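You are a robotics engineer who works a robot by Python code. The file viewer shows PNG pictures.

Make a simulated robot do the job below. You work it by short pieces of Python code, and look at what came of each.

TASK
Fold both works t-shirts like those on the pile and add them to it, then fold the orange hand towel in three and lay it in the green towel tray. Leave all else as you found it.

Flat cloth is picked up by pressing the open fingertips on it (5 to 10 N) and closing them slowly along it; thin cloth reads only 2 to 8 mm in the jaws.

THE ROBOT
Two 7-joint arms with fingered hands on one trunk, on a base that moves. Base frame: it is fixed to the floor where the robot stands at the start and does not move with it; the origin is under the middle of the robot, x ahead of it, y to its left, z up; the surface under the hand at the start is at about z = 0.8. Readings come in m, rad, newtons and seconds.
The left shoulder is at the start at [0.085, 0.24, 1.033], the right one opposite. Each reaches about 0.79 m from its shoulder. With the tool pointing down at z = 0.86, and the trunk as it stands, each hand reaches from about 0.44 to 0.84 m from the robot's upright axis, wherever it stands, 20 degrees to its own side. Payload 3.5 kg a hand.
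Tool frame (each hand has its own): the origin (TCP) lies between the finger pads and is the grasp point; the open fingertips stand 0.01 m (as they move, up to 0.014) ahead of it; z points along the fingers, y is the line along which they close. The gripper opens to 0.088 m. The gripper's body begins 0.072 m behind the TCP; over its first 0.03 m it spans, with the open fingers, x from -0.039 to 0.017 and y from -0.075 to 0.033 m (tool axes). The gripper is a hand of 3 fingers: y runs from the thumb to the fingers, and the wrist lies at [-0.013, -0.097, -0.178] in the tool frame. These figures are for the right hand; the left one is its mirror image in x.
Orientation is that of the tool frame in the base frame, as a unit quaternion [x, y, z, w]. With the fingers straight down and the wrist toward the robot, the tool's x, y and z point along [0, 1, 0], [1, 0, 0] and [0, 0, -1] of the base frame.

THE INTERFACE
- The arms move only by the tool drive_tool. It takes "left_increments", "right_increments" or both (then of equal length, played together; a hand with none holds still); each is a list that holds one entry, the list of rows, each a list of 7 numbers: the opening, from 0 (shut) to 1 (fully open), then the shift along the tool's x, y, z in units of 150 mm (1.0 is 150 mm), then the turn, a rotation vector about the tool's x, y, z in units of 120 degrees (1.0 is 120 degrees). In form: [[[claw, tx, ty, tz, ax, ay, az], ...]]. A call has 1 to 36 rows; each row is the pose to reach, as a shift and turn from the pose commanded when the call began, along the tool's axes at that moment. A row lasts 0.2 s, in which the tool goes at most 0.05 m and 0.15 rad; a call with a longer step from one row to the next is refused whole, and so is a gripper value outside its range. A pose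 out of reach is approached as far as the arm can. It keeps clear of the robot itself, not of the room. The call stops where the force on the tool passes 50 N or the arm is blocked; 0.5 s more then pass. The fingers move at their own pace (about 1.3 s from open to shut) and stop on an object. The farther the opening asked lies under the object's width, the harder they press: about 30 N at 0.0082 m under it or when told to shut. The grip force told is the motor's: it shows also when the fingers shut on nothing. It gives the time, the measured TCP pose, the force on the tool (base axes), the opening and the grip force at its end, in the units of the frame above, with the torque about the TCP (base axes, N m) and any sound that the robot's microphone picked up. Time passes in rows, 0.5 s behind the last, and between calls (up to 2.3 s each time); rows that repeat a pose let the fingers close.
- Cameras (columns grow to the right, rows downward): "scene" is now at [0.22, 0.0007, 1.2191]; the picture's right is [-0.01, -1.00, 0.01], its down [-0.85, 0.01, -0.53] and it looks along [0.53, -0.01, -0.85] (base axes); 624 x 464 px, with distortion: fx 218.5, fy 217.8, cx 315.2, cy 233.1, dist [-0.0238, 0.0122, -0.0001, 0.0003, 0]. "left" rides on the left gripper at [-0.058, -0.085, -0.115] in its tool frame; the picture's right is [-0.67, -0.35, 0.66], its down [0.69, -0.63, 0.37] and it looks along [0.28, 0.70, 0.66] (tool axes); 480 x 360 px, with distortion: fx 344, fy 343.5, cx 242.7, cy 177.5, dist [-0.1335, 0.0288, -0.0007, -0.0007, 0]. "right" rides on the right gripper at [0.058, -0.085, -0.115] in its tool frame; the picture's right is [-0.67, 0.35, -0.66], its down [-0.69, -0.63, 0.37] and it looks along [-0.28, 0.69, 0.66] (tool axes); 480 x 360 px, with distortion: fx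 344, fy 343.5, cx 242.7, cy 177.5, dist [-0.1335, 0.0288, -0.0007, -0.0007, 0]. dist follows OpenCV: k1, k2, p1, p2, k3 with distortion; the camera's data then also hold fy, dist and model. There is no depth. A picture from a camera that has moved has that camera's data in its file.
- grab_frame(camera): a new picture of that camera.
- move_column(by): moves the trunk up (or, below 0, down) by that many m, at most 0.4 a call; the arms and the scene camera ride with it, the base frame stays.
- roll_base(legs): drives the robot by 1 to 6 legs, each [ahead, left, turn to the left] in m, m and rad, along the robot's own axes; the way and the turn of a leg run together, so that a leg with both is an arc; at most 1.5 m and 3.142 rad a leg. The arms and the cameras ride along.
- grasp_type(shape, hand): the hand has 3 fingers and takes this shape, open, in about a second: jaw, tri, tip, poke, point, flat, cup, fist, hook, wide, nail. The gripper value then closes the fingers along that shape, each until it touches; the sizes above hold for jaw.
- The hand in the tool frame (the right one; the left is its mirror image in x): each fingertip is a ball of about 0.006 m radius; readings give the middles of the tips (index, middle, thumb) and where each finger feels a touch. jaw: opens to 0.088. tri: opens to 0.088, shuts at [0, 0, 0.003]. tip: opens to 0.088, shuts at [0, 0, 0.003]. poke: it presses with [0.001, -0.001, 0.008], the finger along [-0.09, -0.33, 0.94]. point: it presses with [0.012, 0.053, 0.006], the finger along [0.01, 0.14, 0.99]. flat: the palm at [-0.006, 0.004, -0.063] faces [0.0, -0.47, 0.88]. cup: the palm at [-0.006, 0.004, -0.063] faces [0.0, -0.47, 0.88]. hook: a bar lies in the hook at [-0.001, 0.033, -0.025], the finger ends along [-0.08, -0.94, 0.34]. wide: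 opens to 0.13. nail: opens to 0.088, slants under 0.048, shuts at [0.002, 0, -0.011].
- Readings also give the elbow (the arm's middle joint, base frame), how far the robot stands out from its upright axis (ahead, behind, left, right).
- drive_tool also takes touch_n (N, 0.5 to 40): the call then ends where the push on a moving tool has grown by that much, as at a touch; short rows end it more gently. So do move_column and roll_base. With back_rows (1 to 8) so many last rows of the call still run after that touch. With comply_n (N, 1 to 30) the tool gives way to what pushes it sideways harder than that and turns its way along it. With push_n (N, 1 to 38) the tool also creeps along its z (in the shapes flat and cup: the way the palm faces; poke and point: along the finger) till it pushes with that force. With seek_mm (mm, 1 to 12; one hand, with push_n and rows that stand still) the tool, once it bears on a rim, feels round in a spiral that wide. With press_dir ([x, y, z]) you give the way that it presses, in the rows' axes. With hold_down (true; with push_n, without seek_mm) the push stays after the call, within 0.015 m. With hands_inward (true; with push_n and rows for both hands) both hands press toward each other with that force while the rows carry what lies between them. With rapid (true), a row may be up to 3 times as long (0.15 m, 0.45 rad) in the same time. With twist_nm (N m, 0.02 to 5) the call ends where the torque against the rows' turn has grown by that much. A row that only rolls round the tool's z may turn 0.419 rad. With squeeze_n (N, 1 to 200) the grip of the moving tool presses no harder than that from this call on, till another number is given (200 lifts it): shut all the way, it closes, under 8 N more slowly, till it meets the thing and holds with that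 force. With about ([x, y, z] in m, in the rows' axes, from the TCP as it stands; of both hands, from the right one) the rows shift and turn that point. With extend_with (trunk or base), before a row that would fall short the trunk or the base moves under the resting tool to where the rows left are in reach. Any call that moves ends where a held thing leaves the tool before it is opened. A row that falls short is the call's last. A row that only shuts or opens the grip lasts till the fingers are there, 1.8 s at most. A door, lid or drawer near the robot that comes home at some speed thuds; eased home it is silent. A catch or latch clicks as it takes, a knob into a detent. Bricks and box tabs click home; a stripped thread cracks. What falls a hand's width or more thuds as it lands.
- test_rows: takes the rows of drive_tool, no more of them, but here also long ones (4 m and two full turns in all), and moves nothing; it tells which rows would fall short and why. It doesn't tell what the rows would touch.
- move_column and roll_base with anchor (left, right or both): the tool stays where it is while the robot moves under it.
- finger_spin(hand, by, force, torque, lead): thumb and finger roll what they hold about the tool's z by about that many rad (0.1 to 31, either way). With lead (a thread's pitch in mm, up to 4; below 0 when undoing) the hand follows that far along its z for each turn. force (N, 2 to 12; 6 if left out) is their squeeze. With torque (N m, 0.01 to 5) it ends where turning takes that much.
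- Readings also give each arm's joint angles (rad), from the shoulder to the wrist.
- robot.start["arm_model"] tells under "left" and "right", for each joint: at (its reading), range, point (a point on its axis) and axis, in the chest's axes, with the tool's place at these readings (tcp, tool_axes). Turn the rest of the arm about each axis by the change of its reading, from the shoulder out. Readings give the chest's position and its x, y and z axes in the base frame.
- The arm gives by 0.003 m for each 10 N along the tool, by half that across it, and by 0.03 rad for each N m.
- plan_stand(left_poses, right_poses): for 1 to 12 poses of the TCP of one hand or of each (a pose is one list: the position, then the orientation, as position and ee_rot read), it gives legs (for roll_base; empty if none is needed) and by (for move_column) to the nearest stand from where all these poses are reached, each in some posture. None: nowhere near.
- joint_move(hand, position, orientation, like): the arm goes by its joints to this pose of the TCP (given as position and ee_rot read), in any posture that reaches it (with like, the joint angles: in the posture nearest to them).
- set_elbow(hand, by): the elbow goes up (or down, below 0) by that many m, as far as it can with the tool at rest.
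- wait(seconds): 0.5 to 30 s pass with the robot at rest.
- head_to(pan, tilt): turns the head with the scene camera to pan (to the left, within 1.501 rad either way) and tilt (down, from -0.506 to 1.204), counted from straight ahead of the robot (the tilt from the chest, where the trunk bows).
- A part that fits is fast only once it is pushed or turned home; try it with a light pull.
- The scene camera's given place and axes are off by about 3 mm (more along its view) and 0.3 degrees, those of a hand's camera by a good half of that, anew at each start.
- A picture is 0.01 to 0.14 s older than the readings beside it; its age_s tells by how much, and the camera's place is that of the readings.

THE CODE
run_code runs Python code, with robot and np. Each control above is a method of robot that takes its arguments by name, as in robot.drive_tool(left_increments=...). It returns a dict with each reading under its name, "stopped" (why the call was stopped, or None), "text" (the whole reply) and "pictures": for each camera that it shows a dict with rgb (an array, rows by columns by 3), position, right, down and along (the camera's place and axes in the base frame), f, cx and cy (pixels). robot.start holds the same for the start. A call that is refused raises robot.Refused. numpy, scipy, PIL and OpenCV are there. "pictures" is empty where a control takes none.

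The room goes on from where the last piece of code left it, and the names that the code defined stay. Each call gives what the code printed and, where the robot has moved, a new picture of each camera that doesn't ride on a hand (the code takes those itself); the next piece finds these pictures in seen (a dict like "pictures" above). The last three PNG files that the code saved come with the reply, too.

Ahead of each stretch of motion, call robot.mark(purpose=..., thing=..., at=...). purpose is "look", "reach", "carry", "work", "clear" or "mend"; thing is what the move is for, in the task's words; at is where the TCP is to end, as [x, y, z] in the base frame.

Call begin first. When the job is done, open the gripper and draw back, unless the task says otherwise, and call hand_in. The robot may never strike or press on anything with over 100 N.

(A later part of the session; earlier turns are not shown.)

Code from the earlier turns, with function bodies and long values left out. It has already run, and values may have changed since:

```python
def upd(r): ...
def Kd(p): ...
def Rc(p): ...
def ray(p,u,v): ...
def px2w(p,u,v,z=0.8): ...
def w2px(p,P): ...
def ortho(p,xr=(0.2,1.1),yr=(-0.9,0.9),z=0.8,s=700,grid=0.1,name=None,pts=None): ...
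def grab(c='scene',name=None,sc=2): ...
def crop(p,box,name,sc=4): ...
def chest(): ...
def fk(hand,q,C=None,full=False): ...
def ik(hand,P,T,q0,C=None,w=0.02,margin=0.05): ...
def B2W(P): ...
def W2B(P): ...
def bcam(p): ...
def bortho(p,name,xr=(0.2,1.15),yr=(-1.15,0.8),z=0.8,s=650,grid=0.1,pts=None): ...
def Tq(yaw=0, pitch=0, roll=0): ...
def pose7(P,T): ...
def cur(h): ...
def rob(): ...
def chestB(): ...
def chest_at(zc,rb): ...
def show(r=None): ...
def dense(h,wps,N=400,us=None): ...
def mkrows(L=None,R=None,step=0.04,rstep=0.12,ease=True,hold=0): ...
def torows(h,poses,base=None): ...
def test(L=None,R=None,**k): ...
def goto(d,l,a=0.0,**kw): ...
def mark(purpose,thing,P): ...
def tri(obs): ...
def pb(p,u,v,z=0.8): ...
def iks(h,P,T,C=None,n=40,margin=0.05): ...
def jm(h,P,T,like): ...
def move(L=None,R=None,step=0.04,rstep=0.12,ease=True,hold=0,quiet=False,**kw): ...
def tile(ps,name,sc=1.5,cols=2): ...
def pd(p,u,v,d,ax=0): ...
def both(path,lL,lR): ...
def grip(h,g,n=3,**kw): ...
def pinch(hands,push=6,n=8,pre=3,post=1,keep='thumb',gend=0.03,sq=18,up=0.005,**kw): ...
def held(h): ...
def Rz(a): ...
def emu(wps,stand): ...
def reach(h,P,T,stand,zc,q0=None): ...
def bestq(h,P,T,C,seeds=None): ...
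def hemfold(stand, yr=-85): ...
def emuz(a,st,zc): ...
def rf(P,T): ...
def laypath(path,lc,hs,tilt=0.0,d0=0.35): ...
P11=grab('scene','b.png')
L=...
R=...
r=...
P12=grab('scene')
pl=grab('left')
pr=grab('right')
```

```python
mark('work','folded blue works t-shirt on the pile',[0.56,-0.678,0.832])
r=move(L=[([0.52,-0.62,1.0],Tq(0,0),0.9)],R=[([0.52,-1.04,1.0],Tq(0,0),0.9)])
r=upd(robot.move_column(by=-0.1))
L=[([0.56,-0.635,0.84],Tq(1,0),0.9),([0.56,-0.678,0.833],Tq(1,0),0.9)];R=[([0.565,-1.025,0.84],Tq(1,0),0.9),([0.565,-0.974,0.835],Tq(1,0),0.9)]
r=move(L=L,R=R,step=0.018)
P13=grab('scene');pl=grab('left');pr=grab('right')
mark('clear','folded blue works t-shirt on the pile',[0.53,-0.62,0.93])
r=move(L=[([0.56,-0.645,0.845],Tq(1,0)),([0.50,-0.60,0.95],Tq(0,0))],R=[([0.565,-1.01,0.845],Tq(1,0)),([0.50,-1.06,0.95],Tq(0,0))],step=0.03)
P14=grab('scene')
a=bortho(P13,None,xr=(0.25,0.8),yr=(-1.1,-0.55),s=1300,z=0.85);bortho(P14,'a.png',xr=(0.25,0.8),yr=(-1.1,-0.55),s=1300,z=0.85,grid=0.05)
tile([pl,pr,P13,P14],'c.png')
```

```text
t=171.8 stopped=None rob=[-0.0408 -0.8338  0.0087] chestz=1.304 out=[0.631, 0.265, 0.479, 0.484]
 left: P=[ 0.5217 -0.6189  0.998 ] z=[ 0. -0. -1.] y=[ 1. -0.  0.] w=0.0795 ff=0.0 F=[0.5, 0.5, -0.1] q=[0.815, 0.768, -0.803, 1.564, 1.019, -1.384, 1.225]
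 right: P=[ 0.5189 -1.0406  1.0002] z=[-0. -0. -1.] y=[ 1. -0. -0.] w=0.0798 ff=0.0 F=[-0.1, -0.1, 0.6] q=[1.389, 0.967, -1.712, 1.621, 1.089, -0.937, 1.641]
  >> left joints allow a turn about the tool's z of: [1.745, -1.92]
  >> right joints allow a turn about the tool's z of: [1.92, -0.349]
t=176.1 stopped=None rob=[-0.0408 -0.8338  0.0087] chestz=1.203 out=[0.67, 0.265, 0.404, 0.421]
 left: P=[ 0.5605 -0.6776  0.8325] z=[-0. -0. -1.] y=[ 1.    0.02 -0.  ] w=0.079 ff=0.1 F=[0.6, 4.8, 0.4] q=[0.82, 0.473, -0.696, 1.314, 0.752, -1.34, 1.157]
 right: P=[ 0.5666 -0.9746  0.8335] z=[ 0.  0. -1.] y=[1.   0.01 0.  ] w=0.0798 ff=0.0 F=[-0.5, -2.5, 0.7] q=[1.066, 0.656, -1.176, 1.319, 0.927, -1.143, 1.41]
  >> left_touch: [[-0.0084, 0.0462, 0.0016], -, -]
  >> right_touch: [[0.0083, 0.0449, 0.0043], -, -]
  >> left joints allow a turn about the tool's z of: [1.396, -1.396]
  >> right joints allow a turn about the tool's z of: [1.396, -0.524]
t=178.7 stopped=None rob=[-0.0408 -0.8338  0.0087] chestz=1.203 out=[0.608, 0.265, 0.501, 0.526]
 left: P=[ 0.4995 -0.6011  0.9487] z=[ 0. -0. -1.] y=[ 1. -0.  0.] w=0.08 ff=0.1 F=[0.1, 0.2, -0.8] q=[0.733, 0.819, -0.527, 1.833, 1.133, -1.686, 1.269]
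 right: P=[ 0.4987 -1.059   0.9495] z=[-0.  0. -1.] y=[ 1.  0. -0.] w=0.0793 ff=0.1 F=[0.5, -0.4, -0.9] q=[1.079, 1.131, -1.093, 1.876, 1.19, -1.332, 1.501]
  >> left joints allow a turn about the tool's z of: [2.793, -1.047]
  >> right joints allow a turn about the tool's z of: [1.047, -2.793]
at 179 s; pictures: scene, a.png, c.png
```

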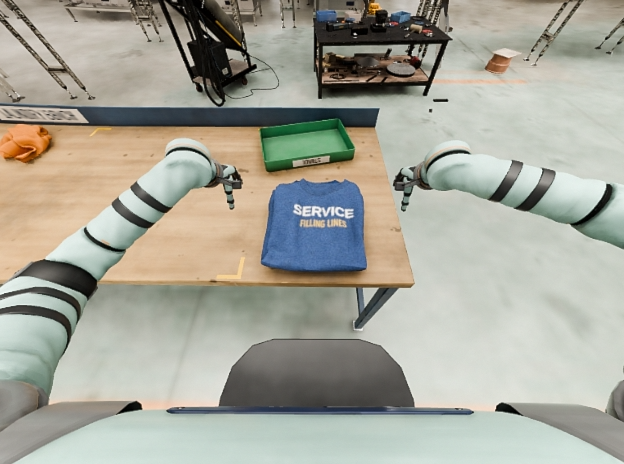

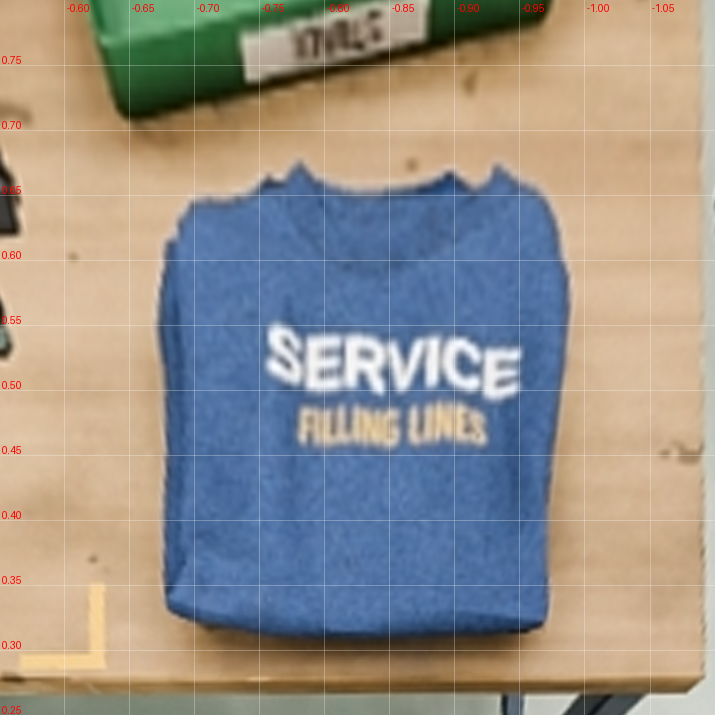

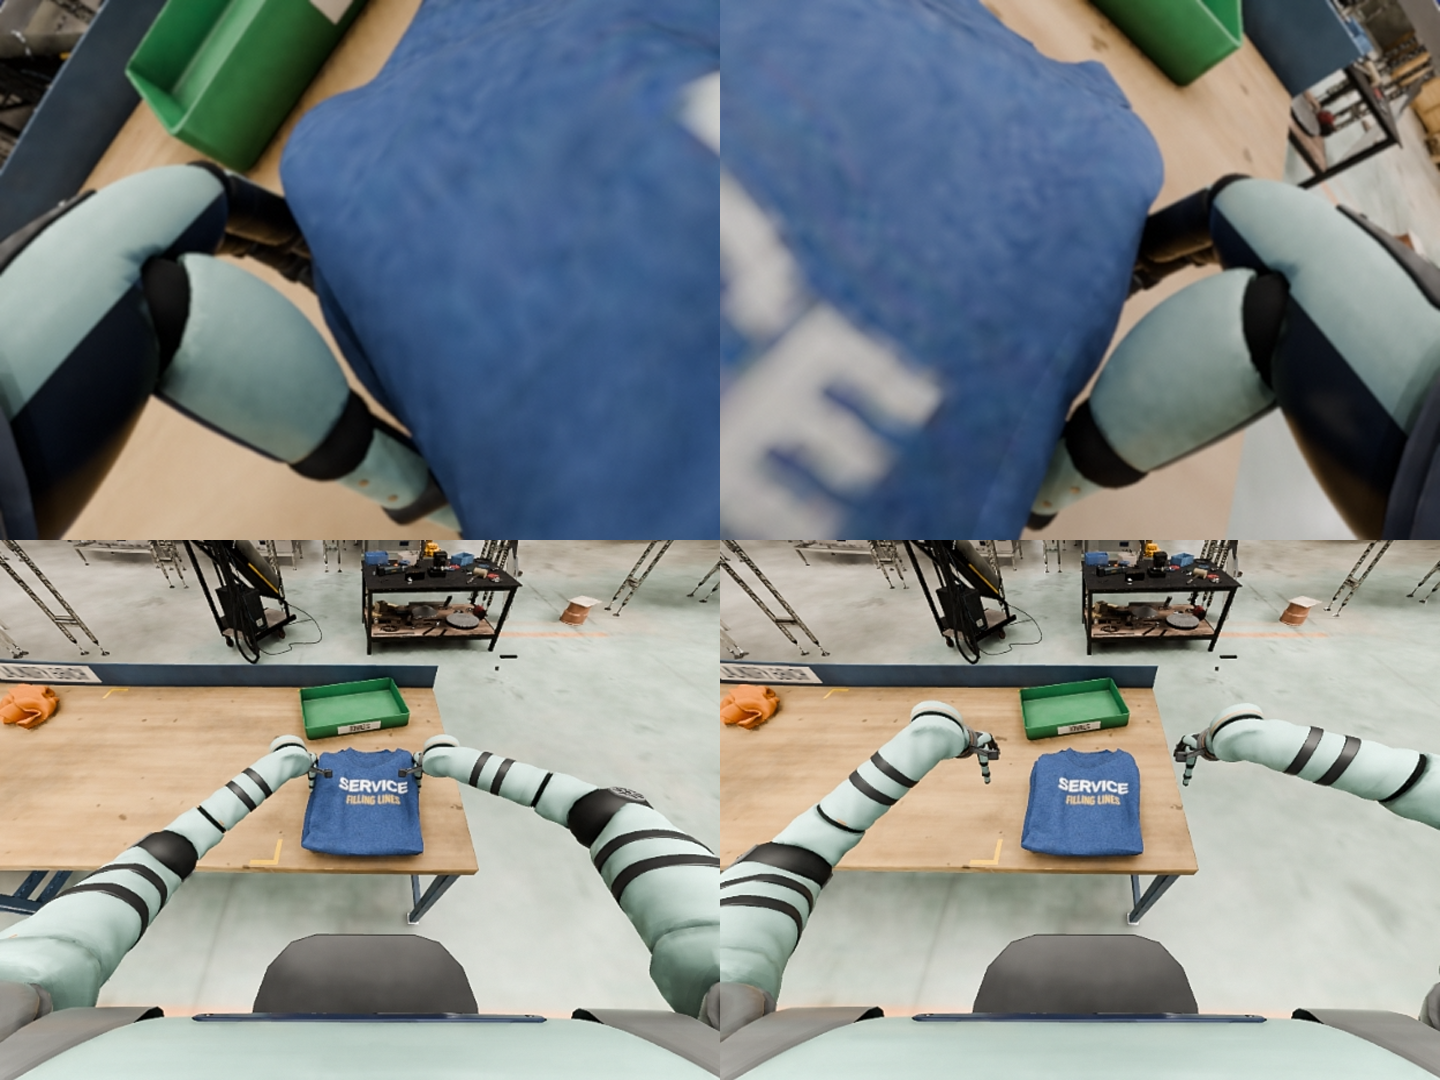

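```python
mark('reach','grey works t-shirt',[0.5,0.72,1.0])
r=move(L=[([0.44,-0.59,1.03],Tq(-10,0),0.9)],R=[([0.44,-1.08,1.03],Tq(10,0),0.9)],quiet=True)
r=goto(0.0,0.40,0.0);show(r)
G0=grab('scene','b.png');pl=grab('left');pr=grab('right');tile([pl,pr],'c.png')
bortho(G0,'a.png',xr=(0.3,1.1),yr=(0.1,0.85),s=1200,z=0.82,grid=0.05);
```

```text
t=186.7 stopped=None rob=[-0.0013  0.395   0.0007] chestz=1.202 out=[0.551, 0.264, 0.546, 0.568]
 left: P=[0.4848 0.6309 1.0321] z=[-0.  0. -1.] y=[ 0.98 -0.19 -0.  ] w=0.08 ff=0.1 F=[0.6, 1.1, -0.3] q=[0.742, 1.044, -0.408, 2.098, 1.492, -1.798, 1.258]
 right: P=[0.477  0.1402 1.0311] z=[ 0.   -0.01 -1.  ] y=[0.99 0.15 0.  ] w=0.0793 ff=0.1 F=[-0.6, 0.5, -0.7] q=[1.122, 1.415, -0.997, 2.14, 1.44, -1.306, 1.326]
at 187 s; pictures: scene, b.png, c.png, a.png
```

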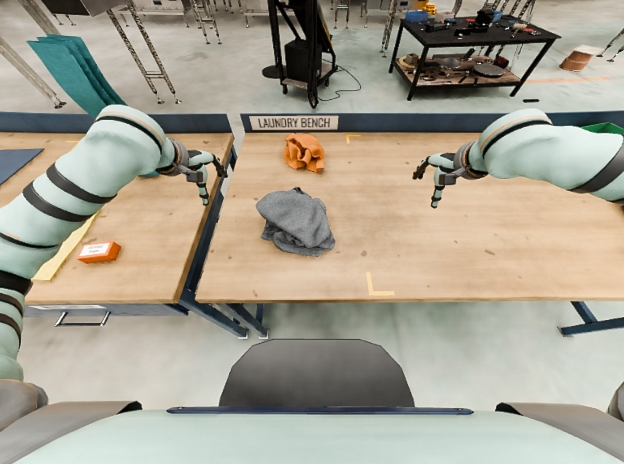

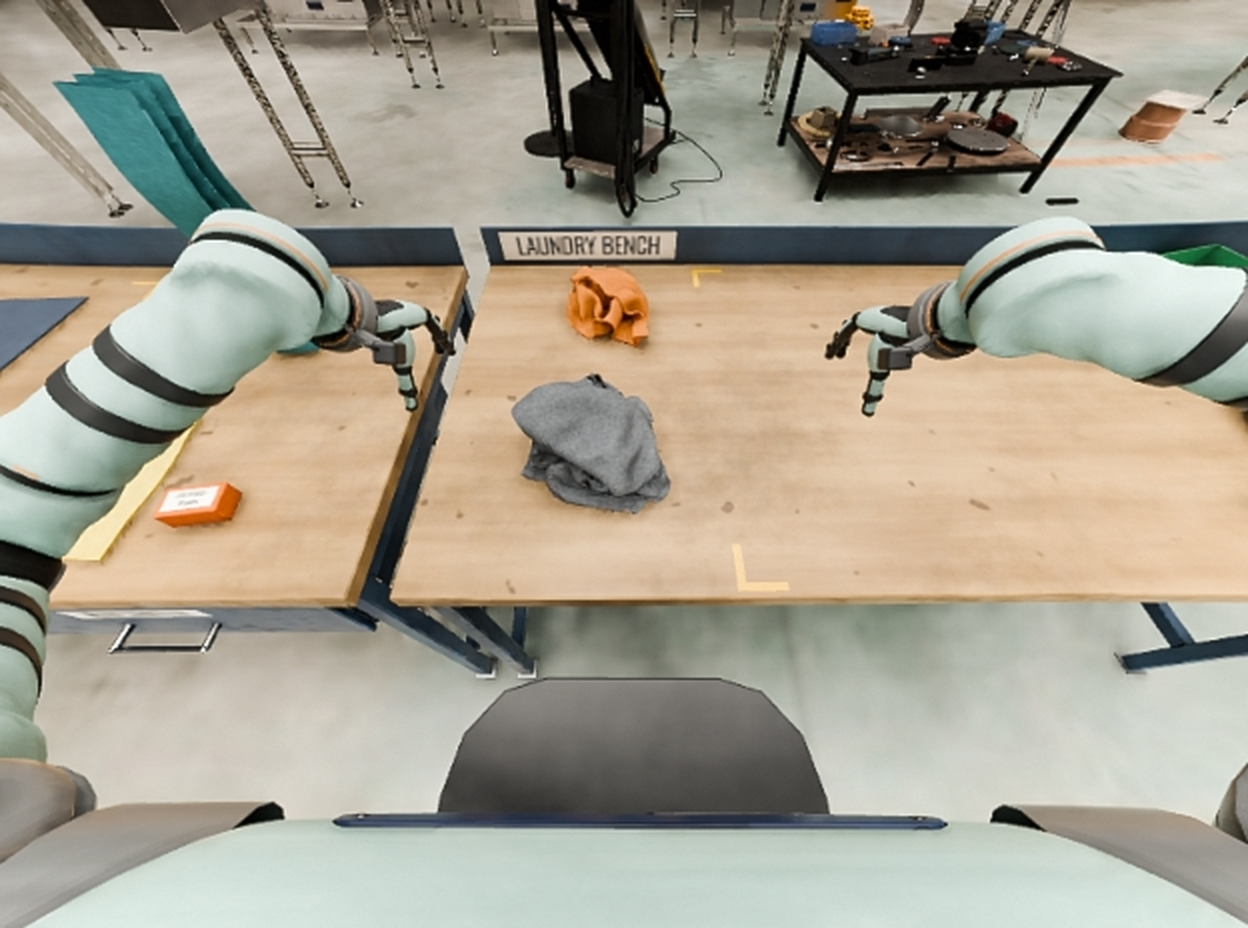

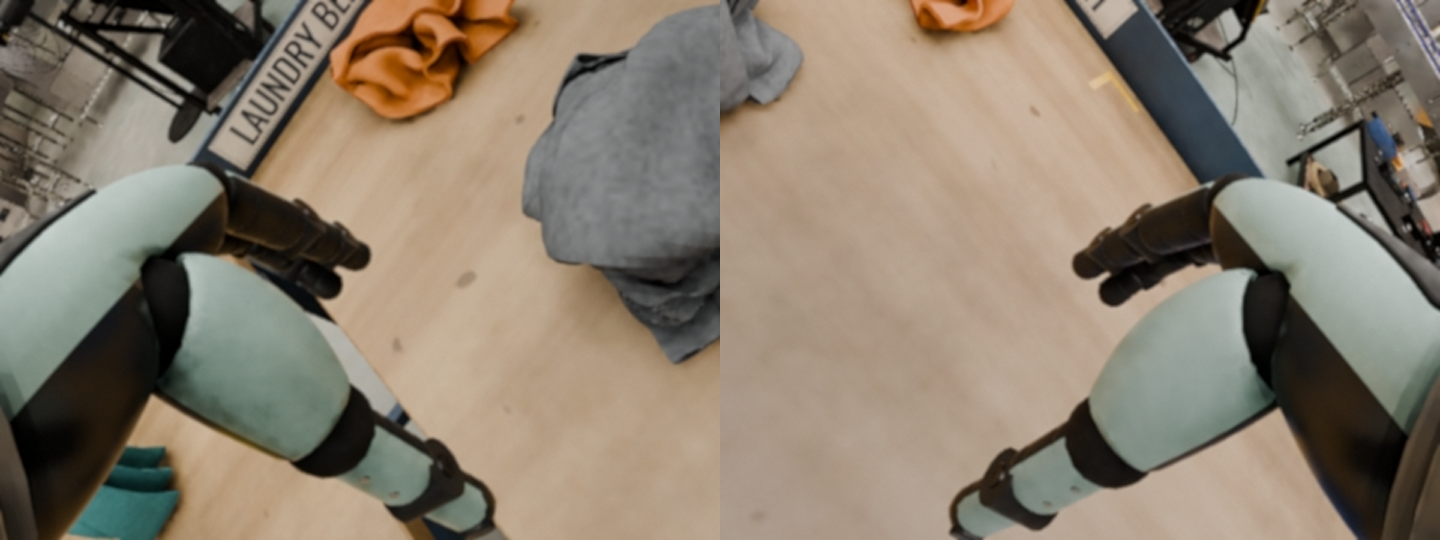

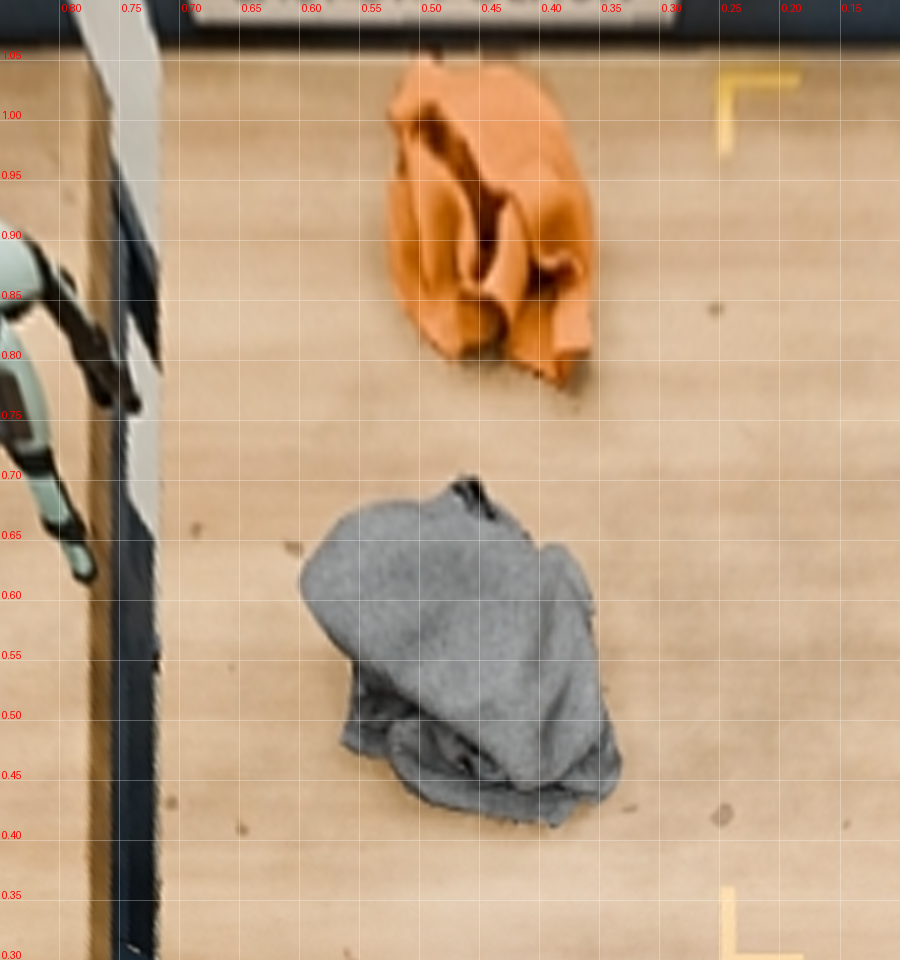

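```python
mark('reach','grey works t-shirt',[0.47,0.56,0.83])
r=move(L=[([0.44,0.57,0.935],Tq(-25,0),0.7)],R=[([0.45,0.30,0.94],Tq(35,0),0.7)],step=0.035)
G1=grab('scene');pl1=grab('left','a.png',2.4);pr1=grab('right','b.png',2.4)
crop(G1,(235,165,365,275),'c.png',8)
```

```text
t=188.7 stopped=None rob=[-0.0013  0.3949  0.0007] chestz=1.204 out=[0.512, 0.264, 0.523, 0.49]
 left: P=[0.4403 0.572  0.9342] z=[ 0.  0. -1.] y=[ 0.91 -0.42  0.  ] w=0.0597 ff=0.0 F=[-0.1, -0.5, 0.3] q=[0.538, 0.88, -0.522, 2.183, 1.199, -1.609, 1.033]
 right: P=[0.451  0.3016 0.9384] z=[-0.  0. -1.] y=[ 0.82  0.57 -0.  ] w=0.0637 ff=0.1 F=[0.0, 0.5, 0.3] q=[1.075, 0.963, -1.126, 2.082, 1.18, -1.253, 1.164]
  >> left joints allow a turn about the tool's z of: [4.887, -0.873]
  >> right joints allow a turn about the tool's z of: [1.222, -4.887]
at 189 s; pictures: scene, a.png, b.png, c.png
```

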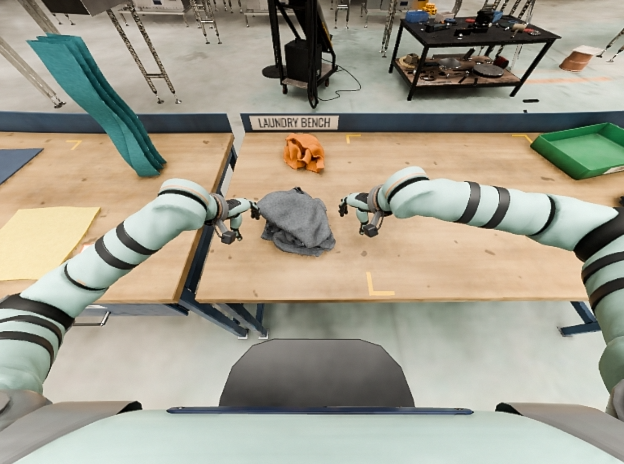

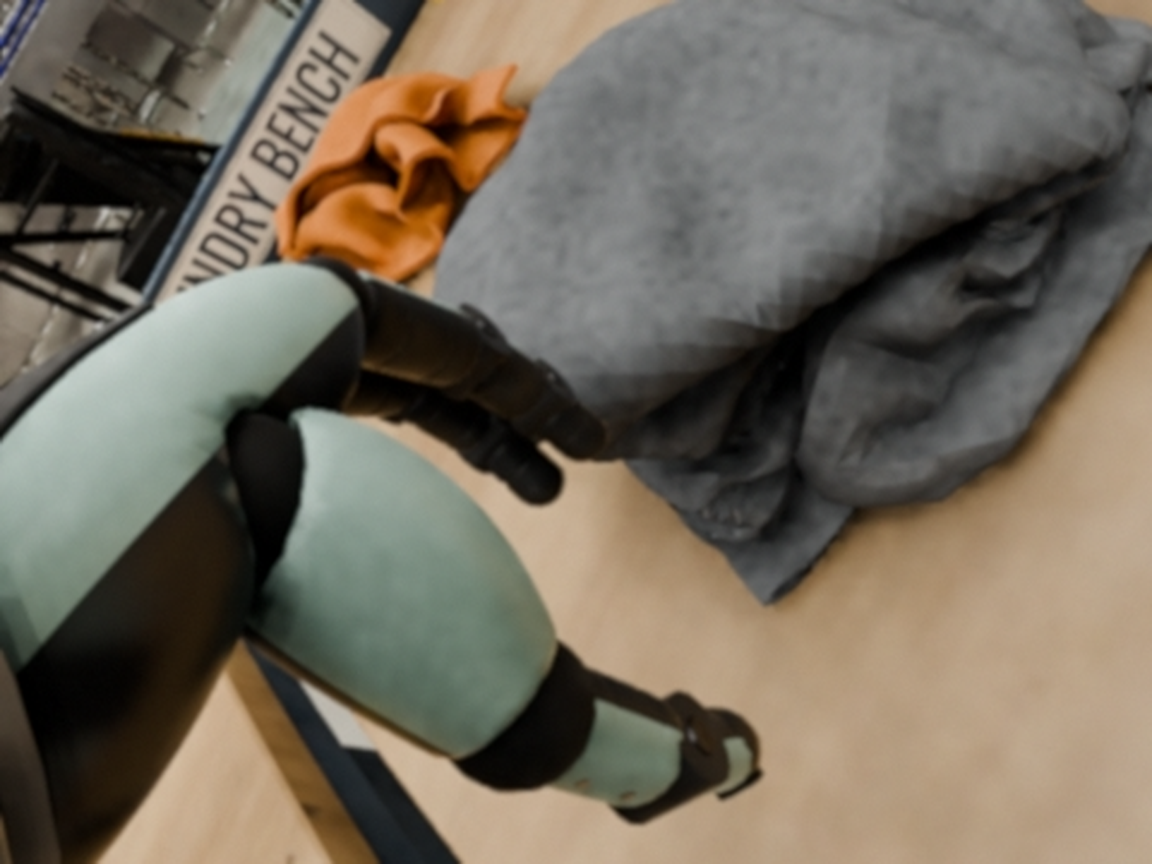

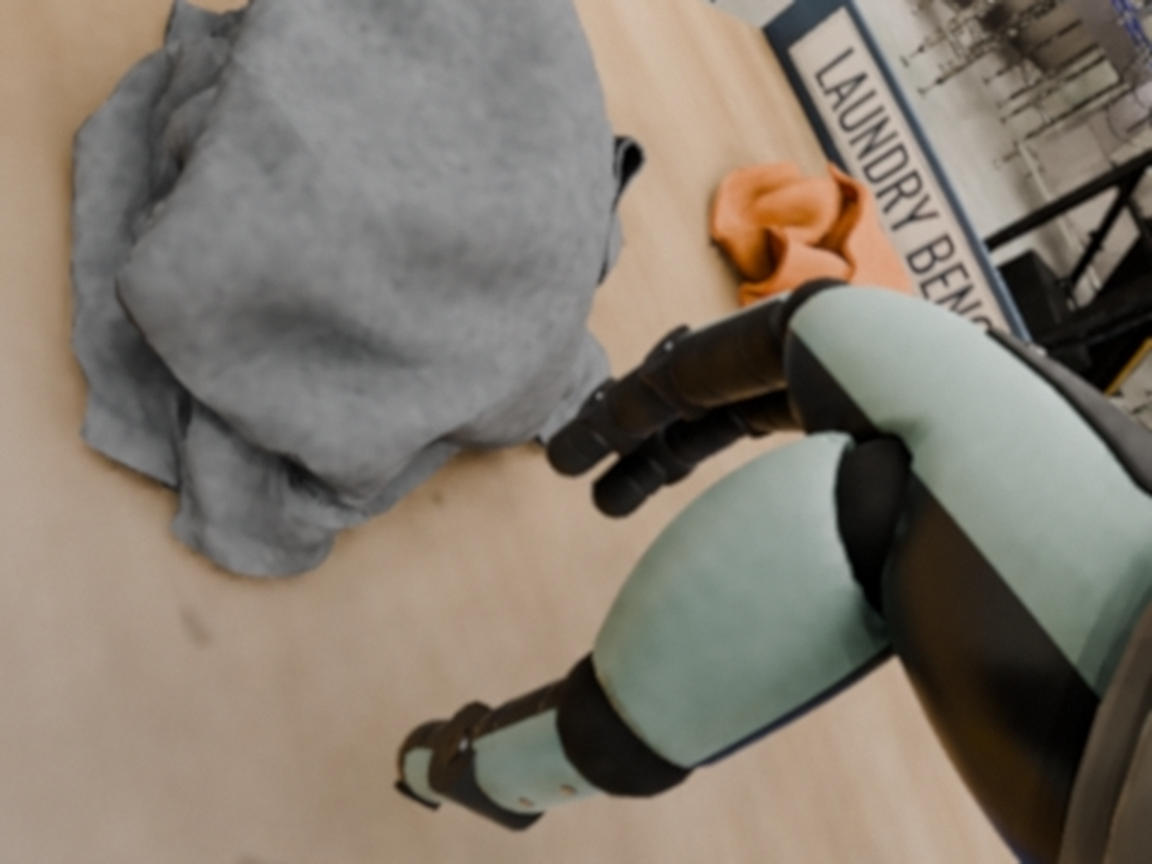

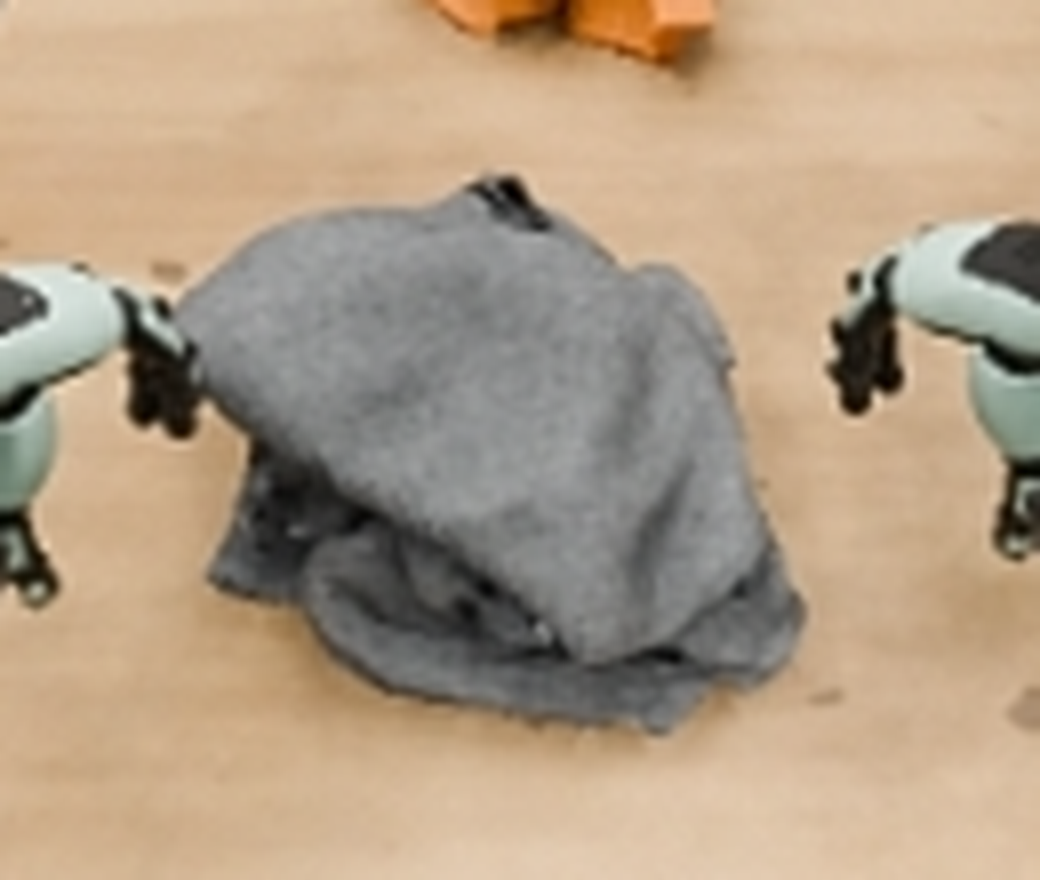

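```python
print(tri([(pl1,768/2.4,603/2.4),(G1,235+210/8,165+578/8),(pr1,178/2.4,0/2.4)]))
print(tri([(pl1,768/2.4,603/2.4),(G1,235+210/8,165+578/8)]))
print(tri([(pr1,84/2.4,438/2.4),(G1,235+662/8,165+730/8)]))
bortho(pl1,'a.png',xr=(0.38,0.62),yr=(0.36,0.66),s=3000,z=0.805,grid=0.02)
bortho(pr1,'b.png',xr=(0.36,0.62),yr=(0.28,0.58),s=3000,z=0.805,grid=0.02);
```

```text
(array([0.4883, 0.568 , 0.8067]), [1.3, 0.5, 0.5])
(array([0.4938, 0.5695, 0.7976]), [1.0, 0.2])
(array([0.4176, 0.3858, 0.8078]), [0.9, 0.2])
at 189 s; pictures: a.png, b.png
```

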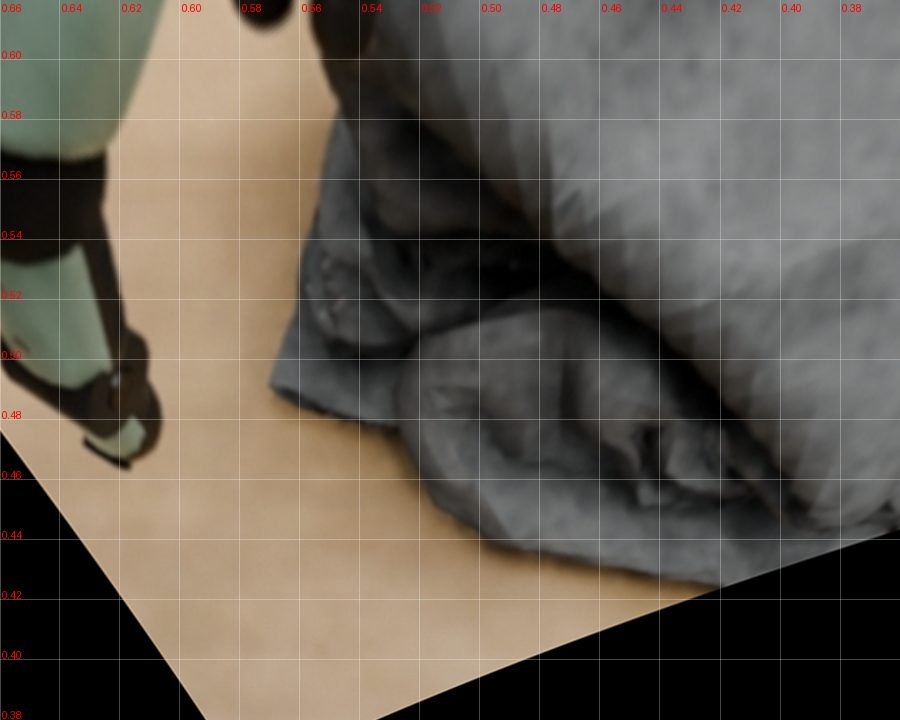

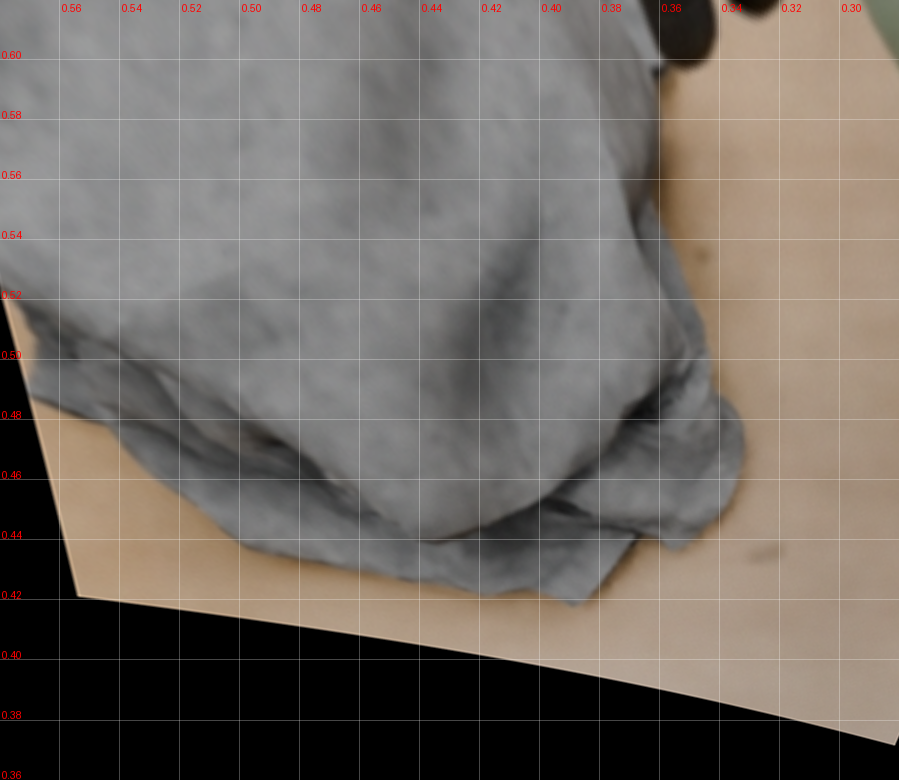

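```python
PLh=np.array([0.498,0.561,0.822]);PRh=np.array([0.433,0.412,0.82])
L=[(PLh+[-0.025,0.025,0.05],Tq(-45),0.45),(PLh,Tq(-50),0.42)];R=[(PRh+[-0.02,-0.01,0.05],Tq(70),0.45),(PRh,Tq(82),0.45)]
r=test(L=L,R=R)
if 'every row' in r['text']:
    mark('reach','grey works t-shirt',PLh)
    r=move(L=L,R=R,step=0.025)
    pl=grab('left');pr=grab('right')
    r=pinch(['left','right'],n=7,pre=5,keep='thumb',sq=18)
    print(held('left'));print(held('right'))
    mark('work','grey works t-shirt',[0.5,0.6,1.3])
    a=cur('left')[0];b=cur('right')[0]
    r=move(L=[(a+[-0.03,0.02,0.06],Tq(-45))],R=[(b+[-0.02,-0.02,0.06],Tq(70))],step=0.02)
    print(held('left'));print(held('right'))
    tile([pl,pr,grab('left'),grab('right')],'c.png')
    G2=grab('scene');crop(G2,(215,150,385,295),'a.png',6)
```

```text
9 rows: every row is in reach
left fingertips at the last pose, as now bent (base frame): [[0.468, 0.571, 0.818], [0.478, 0.582, 0.818], [0.42, 0.627, 0.819]]
right fingertips at the last pose, as now bent (base frame): [[0.391, 0.484, 0.818], [0.405, 0.483, 0.818], [0.393, 0.411, 0.819]]
t=191.2 stopped=None rob=[-0.0013  0.3949  0.0007] chestz=1.203 out=[0.546, 0.264, 0.485, 0.391]
 left: P=[0.4963 0.5597 0.8214] z=[-0.01 -0.01 -1.  ] y=[ 0.64 -0.77 -0.  ] w=0.038 ff=0.1 F=[-0.1, 1.2, 1.3] q=[0.574, 0.71, -0.611, 1.621, 1.339, -1.168, 0.058]
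 right: P=[0.4327 0.4119 0.8214] z=[ 0. -0. -1.] y=[0.14 0.99 0.  ] w=0.04 ff=0.2 F=[0.2, 0.8, -0.2] q=[1.079, 0.574, -1.319, 1.555, 1.546, -0.841, -0.115]
  >> left joints allow a turn about the tool's z of: [4.014, -2.094]
  >> right joints allow a turn about the tool's z of: [2.269, -1.92]
closed: [('left', 0.0037, 0.2, [0.0, -0.1, 0.3], array([0.4858, 0.5717, 0.8155])), ('right', 0.0066, 17.5, [-1.1, 1.8, 7.0], array([0.4293, 0.3946, 0.81  ]))] None
left: w=0.0037 ff=0.2 gap=0.0138 tips=[[-0.0053, 0.0058, 0.0029], [0.0091, 0.0071, 0.0026], [0.0001, -0.0073, 0.0027]]
right: w=0.0066 ff=17.5 gap=0.0032 tips=[[0.0037, 0.0065, 0.0023], [-0.0095, 0.0055, 0.0012], [-0.0013, 0.0028, -0.0028]]
t=195.6 stopped=stopped in row 3 (right hand): the held thing left the tool; the commanded pose is now the measured one rob=[-0.0013  0.3948  0.0007] chestz=1.202 out=[0.52, 0.264, 0.504, 0.413]
 left: P=[0.4805 0.5769 0.8275] z=[-0.   -0.01 -1.  ] y=[ 0.65 -0.76  0.  ] w=0.0 ff=3.3 F=[-0.4, -0.5, 0.9] q=[0.52, 0.777, -0.592, 1.712, 1.339, -1.159, 0.089]
 right: P=[0.4262 0.3894 0.8201] z=[-0.  0. -1.] y=[ 0.18  0.98 -0.  ] w=0.0 ff=0.1 F=[-0.5, 0.4, 0.1] q=[1.051, 0.648, -1.323, 1.632, 1.497, -0.822, -0.056]
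  >> left joints allow a turn about the tool's z of: [4.014, -2.094]
  >> right joints allow a turn about the tool's z of: [2.269, -4.014]
  >> stopped in row 3 (right hand): the held thing left the tool; the commanded pose is now the measured one
left: w=0.0 ff=3.3 gap=0.0087 tips=[[-0.0069, 0.0041, 0.0037], [0.009, 0.0021, 0.0025], [0.0002, -0.0056, 0.0041]]
right: w=0.0 ff=0.1 gap=0.0081 tips=[[0.0038, 0.0054, 0.0045], [-0.0091, 0.0042, 0.0042], [-0.0015, -0.0033, 0.0017]]
at 198 s; pictures: scene, c.png, a.png
```

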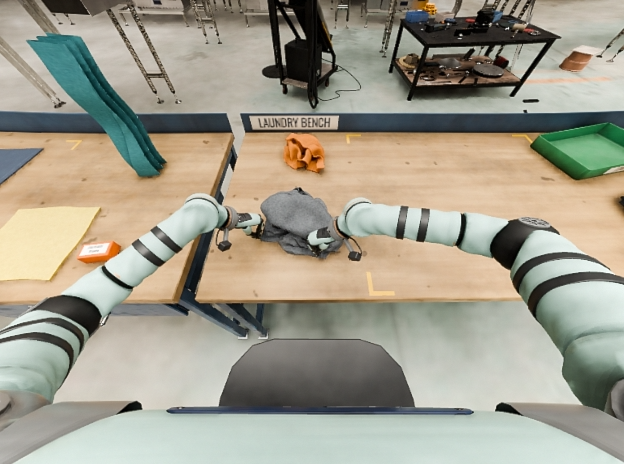

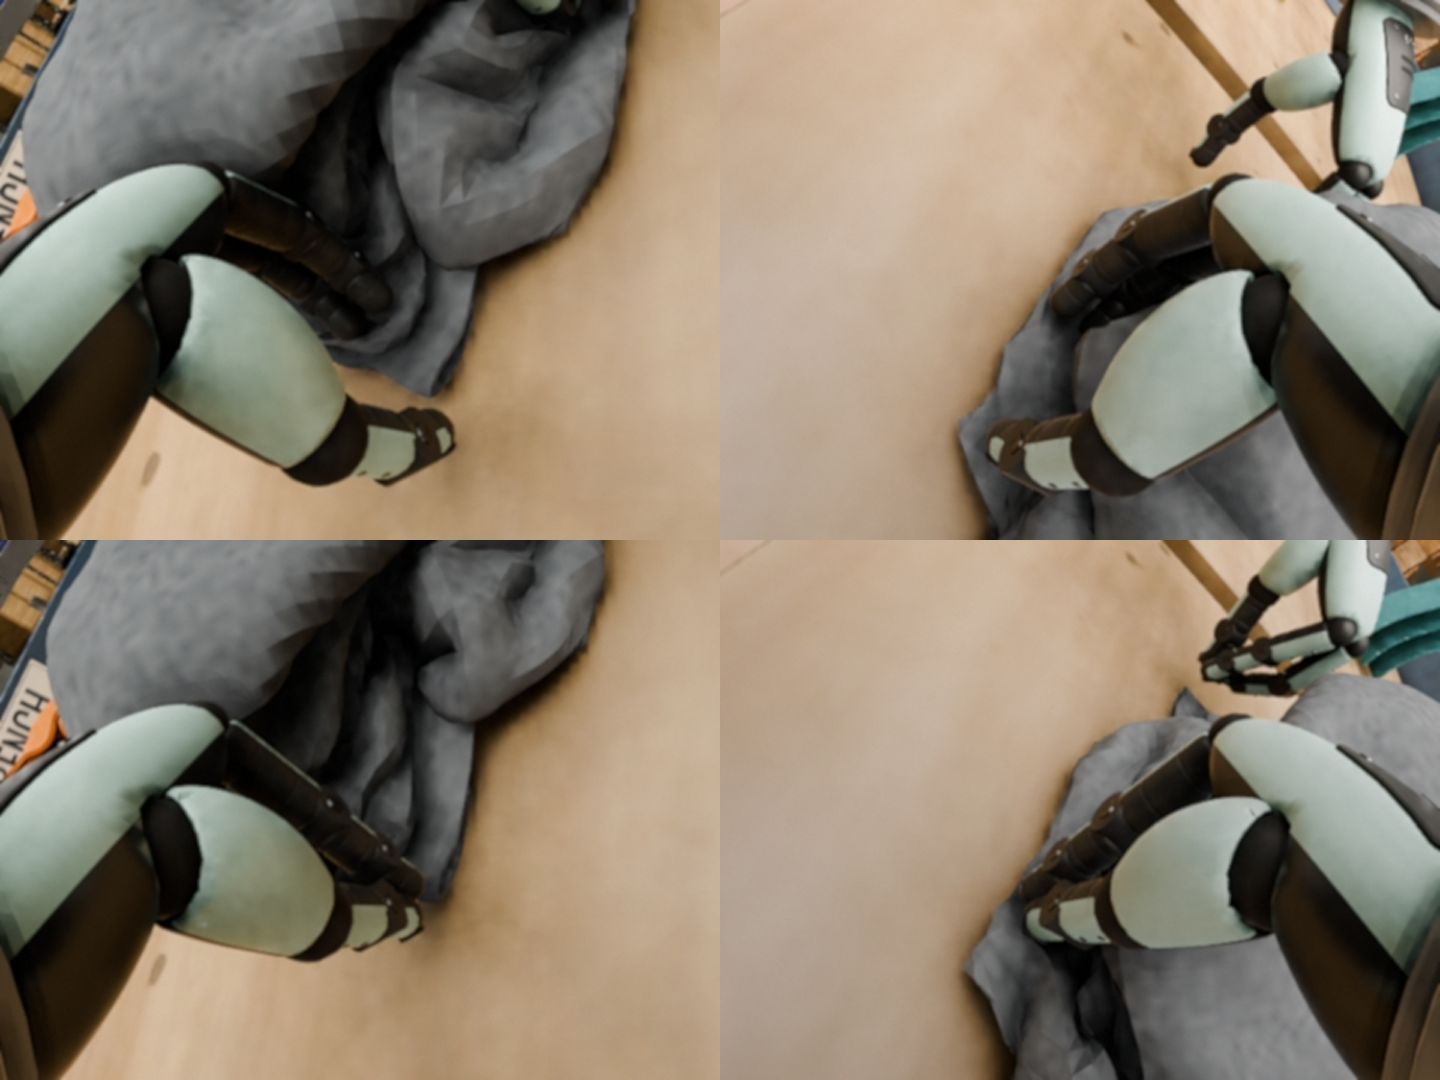

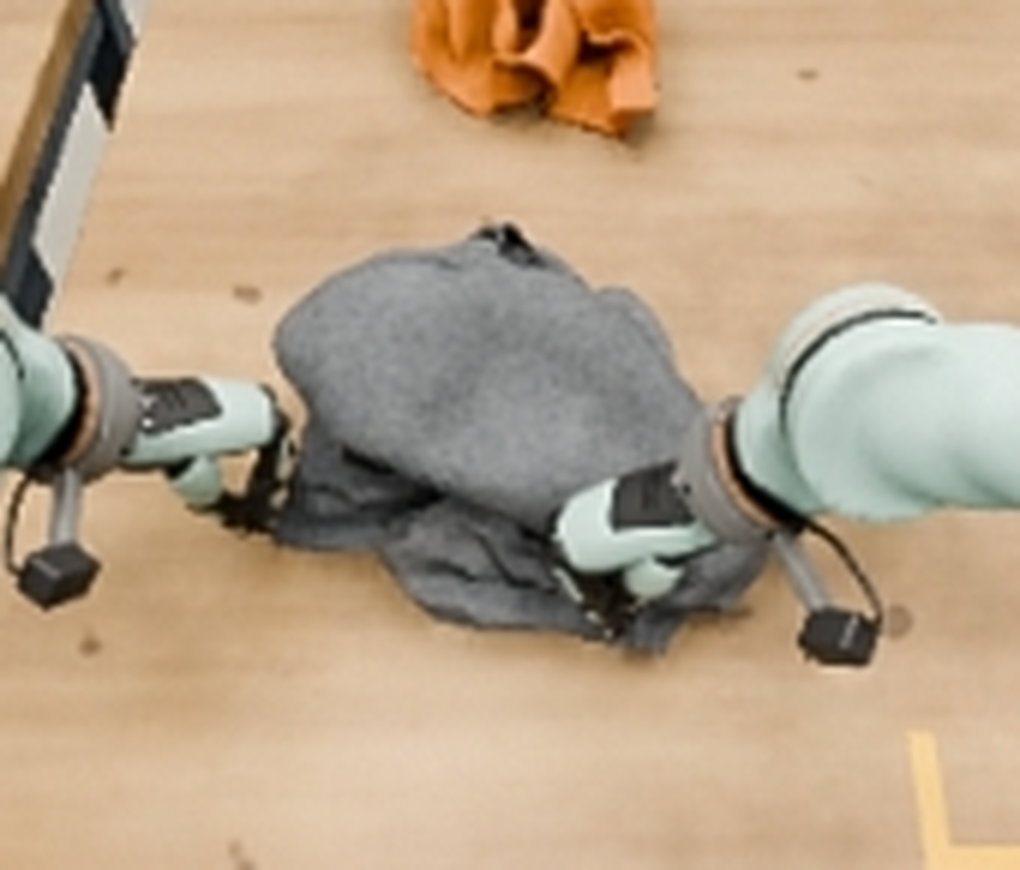

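```python
mark('mend','grey works t-shirt',[0.435,0.428,0.816])
PRh=np.array([0.434,0.428,0.817])
r=move(L=[([0.46,0.60,0.87],Tq(-40),0.6),([0.44,0.66,0.98],Tq(-25),0.8),([0.44,0.68,1.0],Tq(-20),0.8)],R=[([0.42,0.40,0.845],Tq(82),0.7),(PRh+[-0.008,0,0.02],Tq(82),0.82),(PRh,Tq(82),0.82)],step=0.03)
pr=grab('right')
r=pinch(['right'],n=11,pre=5,keep='mid',sq=18,push=7,gend=0.05)
print(held('right'));pr1=grab('right')
mark('work','grey works t-shirt',[0.5,0.3,1.3])
b=cur('right')[0]
r=move(R=[(b+[-0.02,-0.02,0.07],Tq(70))],step=0.02)
print(held('right'))
tile([pr,pr1,grab('right'),grab('left')],'c.png')
G2=grab('scene');crop(G2,(215,150,385,295),'a.png',6)
```

```text
t=201.1 stopped=None rob=[-0.0013  0.3949  0.0007] chestz=1.203 out=[0.502, 0.264, 0.592, 0.376]
 left: P=[0.4386 0.679  0.9989] z=[ 0.01 -0.   -1.  ] y=[ 0.94 -0.34  0.01] w=0.0705 ff=0.1 F=[0.2, 0.1, 0.2] q=[0.426, 1.253, -0.258, 2.199, 1.491, -1.442, 0.911]
 right: P=[0.4319 0.4271 0.817 ] z=[ 0.01 -0.   -1.  ] y=[ 0.14  0.99 -0.  ] w=0.0705 ff=0.1 F=[0.3, 0.4, 0.9] q=[1.087, 0.525, -1.328, 1.511, 1.527, -0.838, -0.101]
  >> left joints allow a turn about the tool's z of: [2.094, -1.222]
  >> right joints allow a turn about the tool's z of: [2.094, -1.571]
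closed: [('right', 0.008, 15.9, [-0.2, 1.6, 6.6], array([0.4335, 0.4275, 0.809 ]))] None
right: w=0.008 ff=15.9 gap=0.0035 tips=[[0.0042, 0.0066, 0.0024], [-0.0088, 0.0069, 0.0], [-0.0013, 0.0032, -0.0024]]
t=208.7 stopped=stopped in row 4 (right hand): the held thing left the tool; the commanded pose is now the measured one rob=[-0.0013  0.3949  0.0007] chestz=1.203 out=[0.503, 0.264, 0.592, 0.395]
 left: P=[0.4388 0.678  0.9998] z=[ 0.01 -0.   -1.  ] y=[ 0.94 -0.34  0.01] w=0.0705 ff=0.1 F=[0.1, 0.1, 0.4] q=[0.428, 1.251, -0.26, 2.201, 1.489, -1.443, 0.915]
 right: P=[0.4239 0.4176 0.8445] z=[ 0. -0. -1.] y=[0.25 0.97 0.  ] w=0.0 ff=12.5 F=[0.0, 1.1, -0.9] q=[1.103, 0.609, -1.319, 1.686, 1.381, -0.876, 0.201]
  >> right joints allow a turn about the tool's z of: [2.094, -4.014]
  >> stopped in row 4 (right hand): the held thing left the tool; the commanded pose is now the measured one
right: w=0.0 ff=12.5 gap=0.0065 tips=[[0.0052, 0.0037, 0.0039], [-0.0102, 0.0047, 0.004], [-0.0012, -0.0023, 0.0029]]
at 211 s; pictures: scene, c.png, a.png
```

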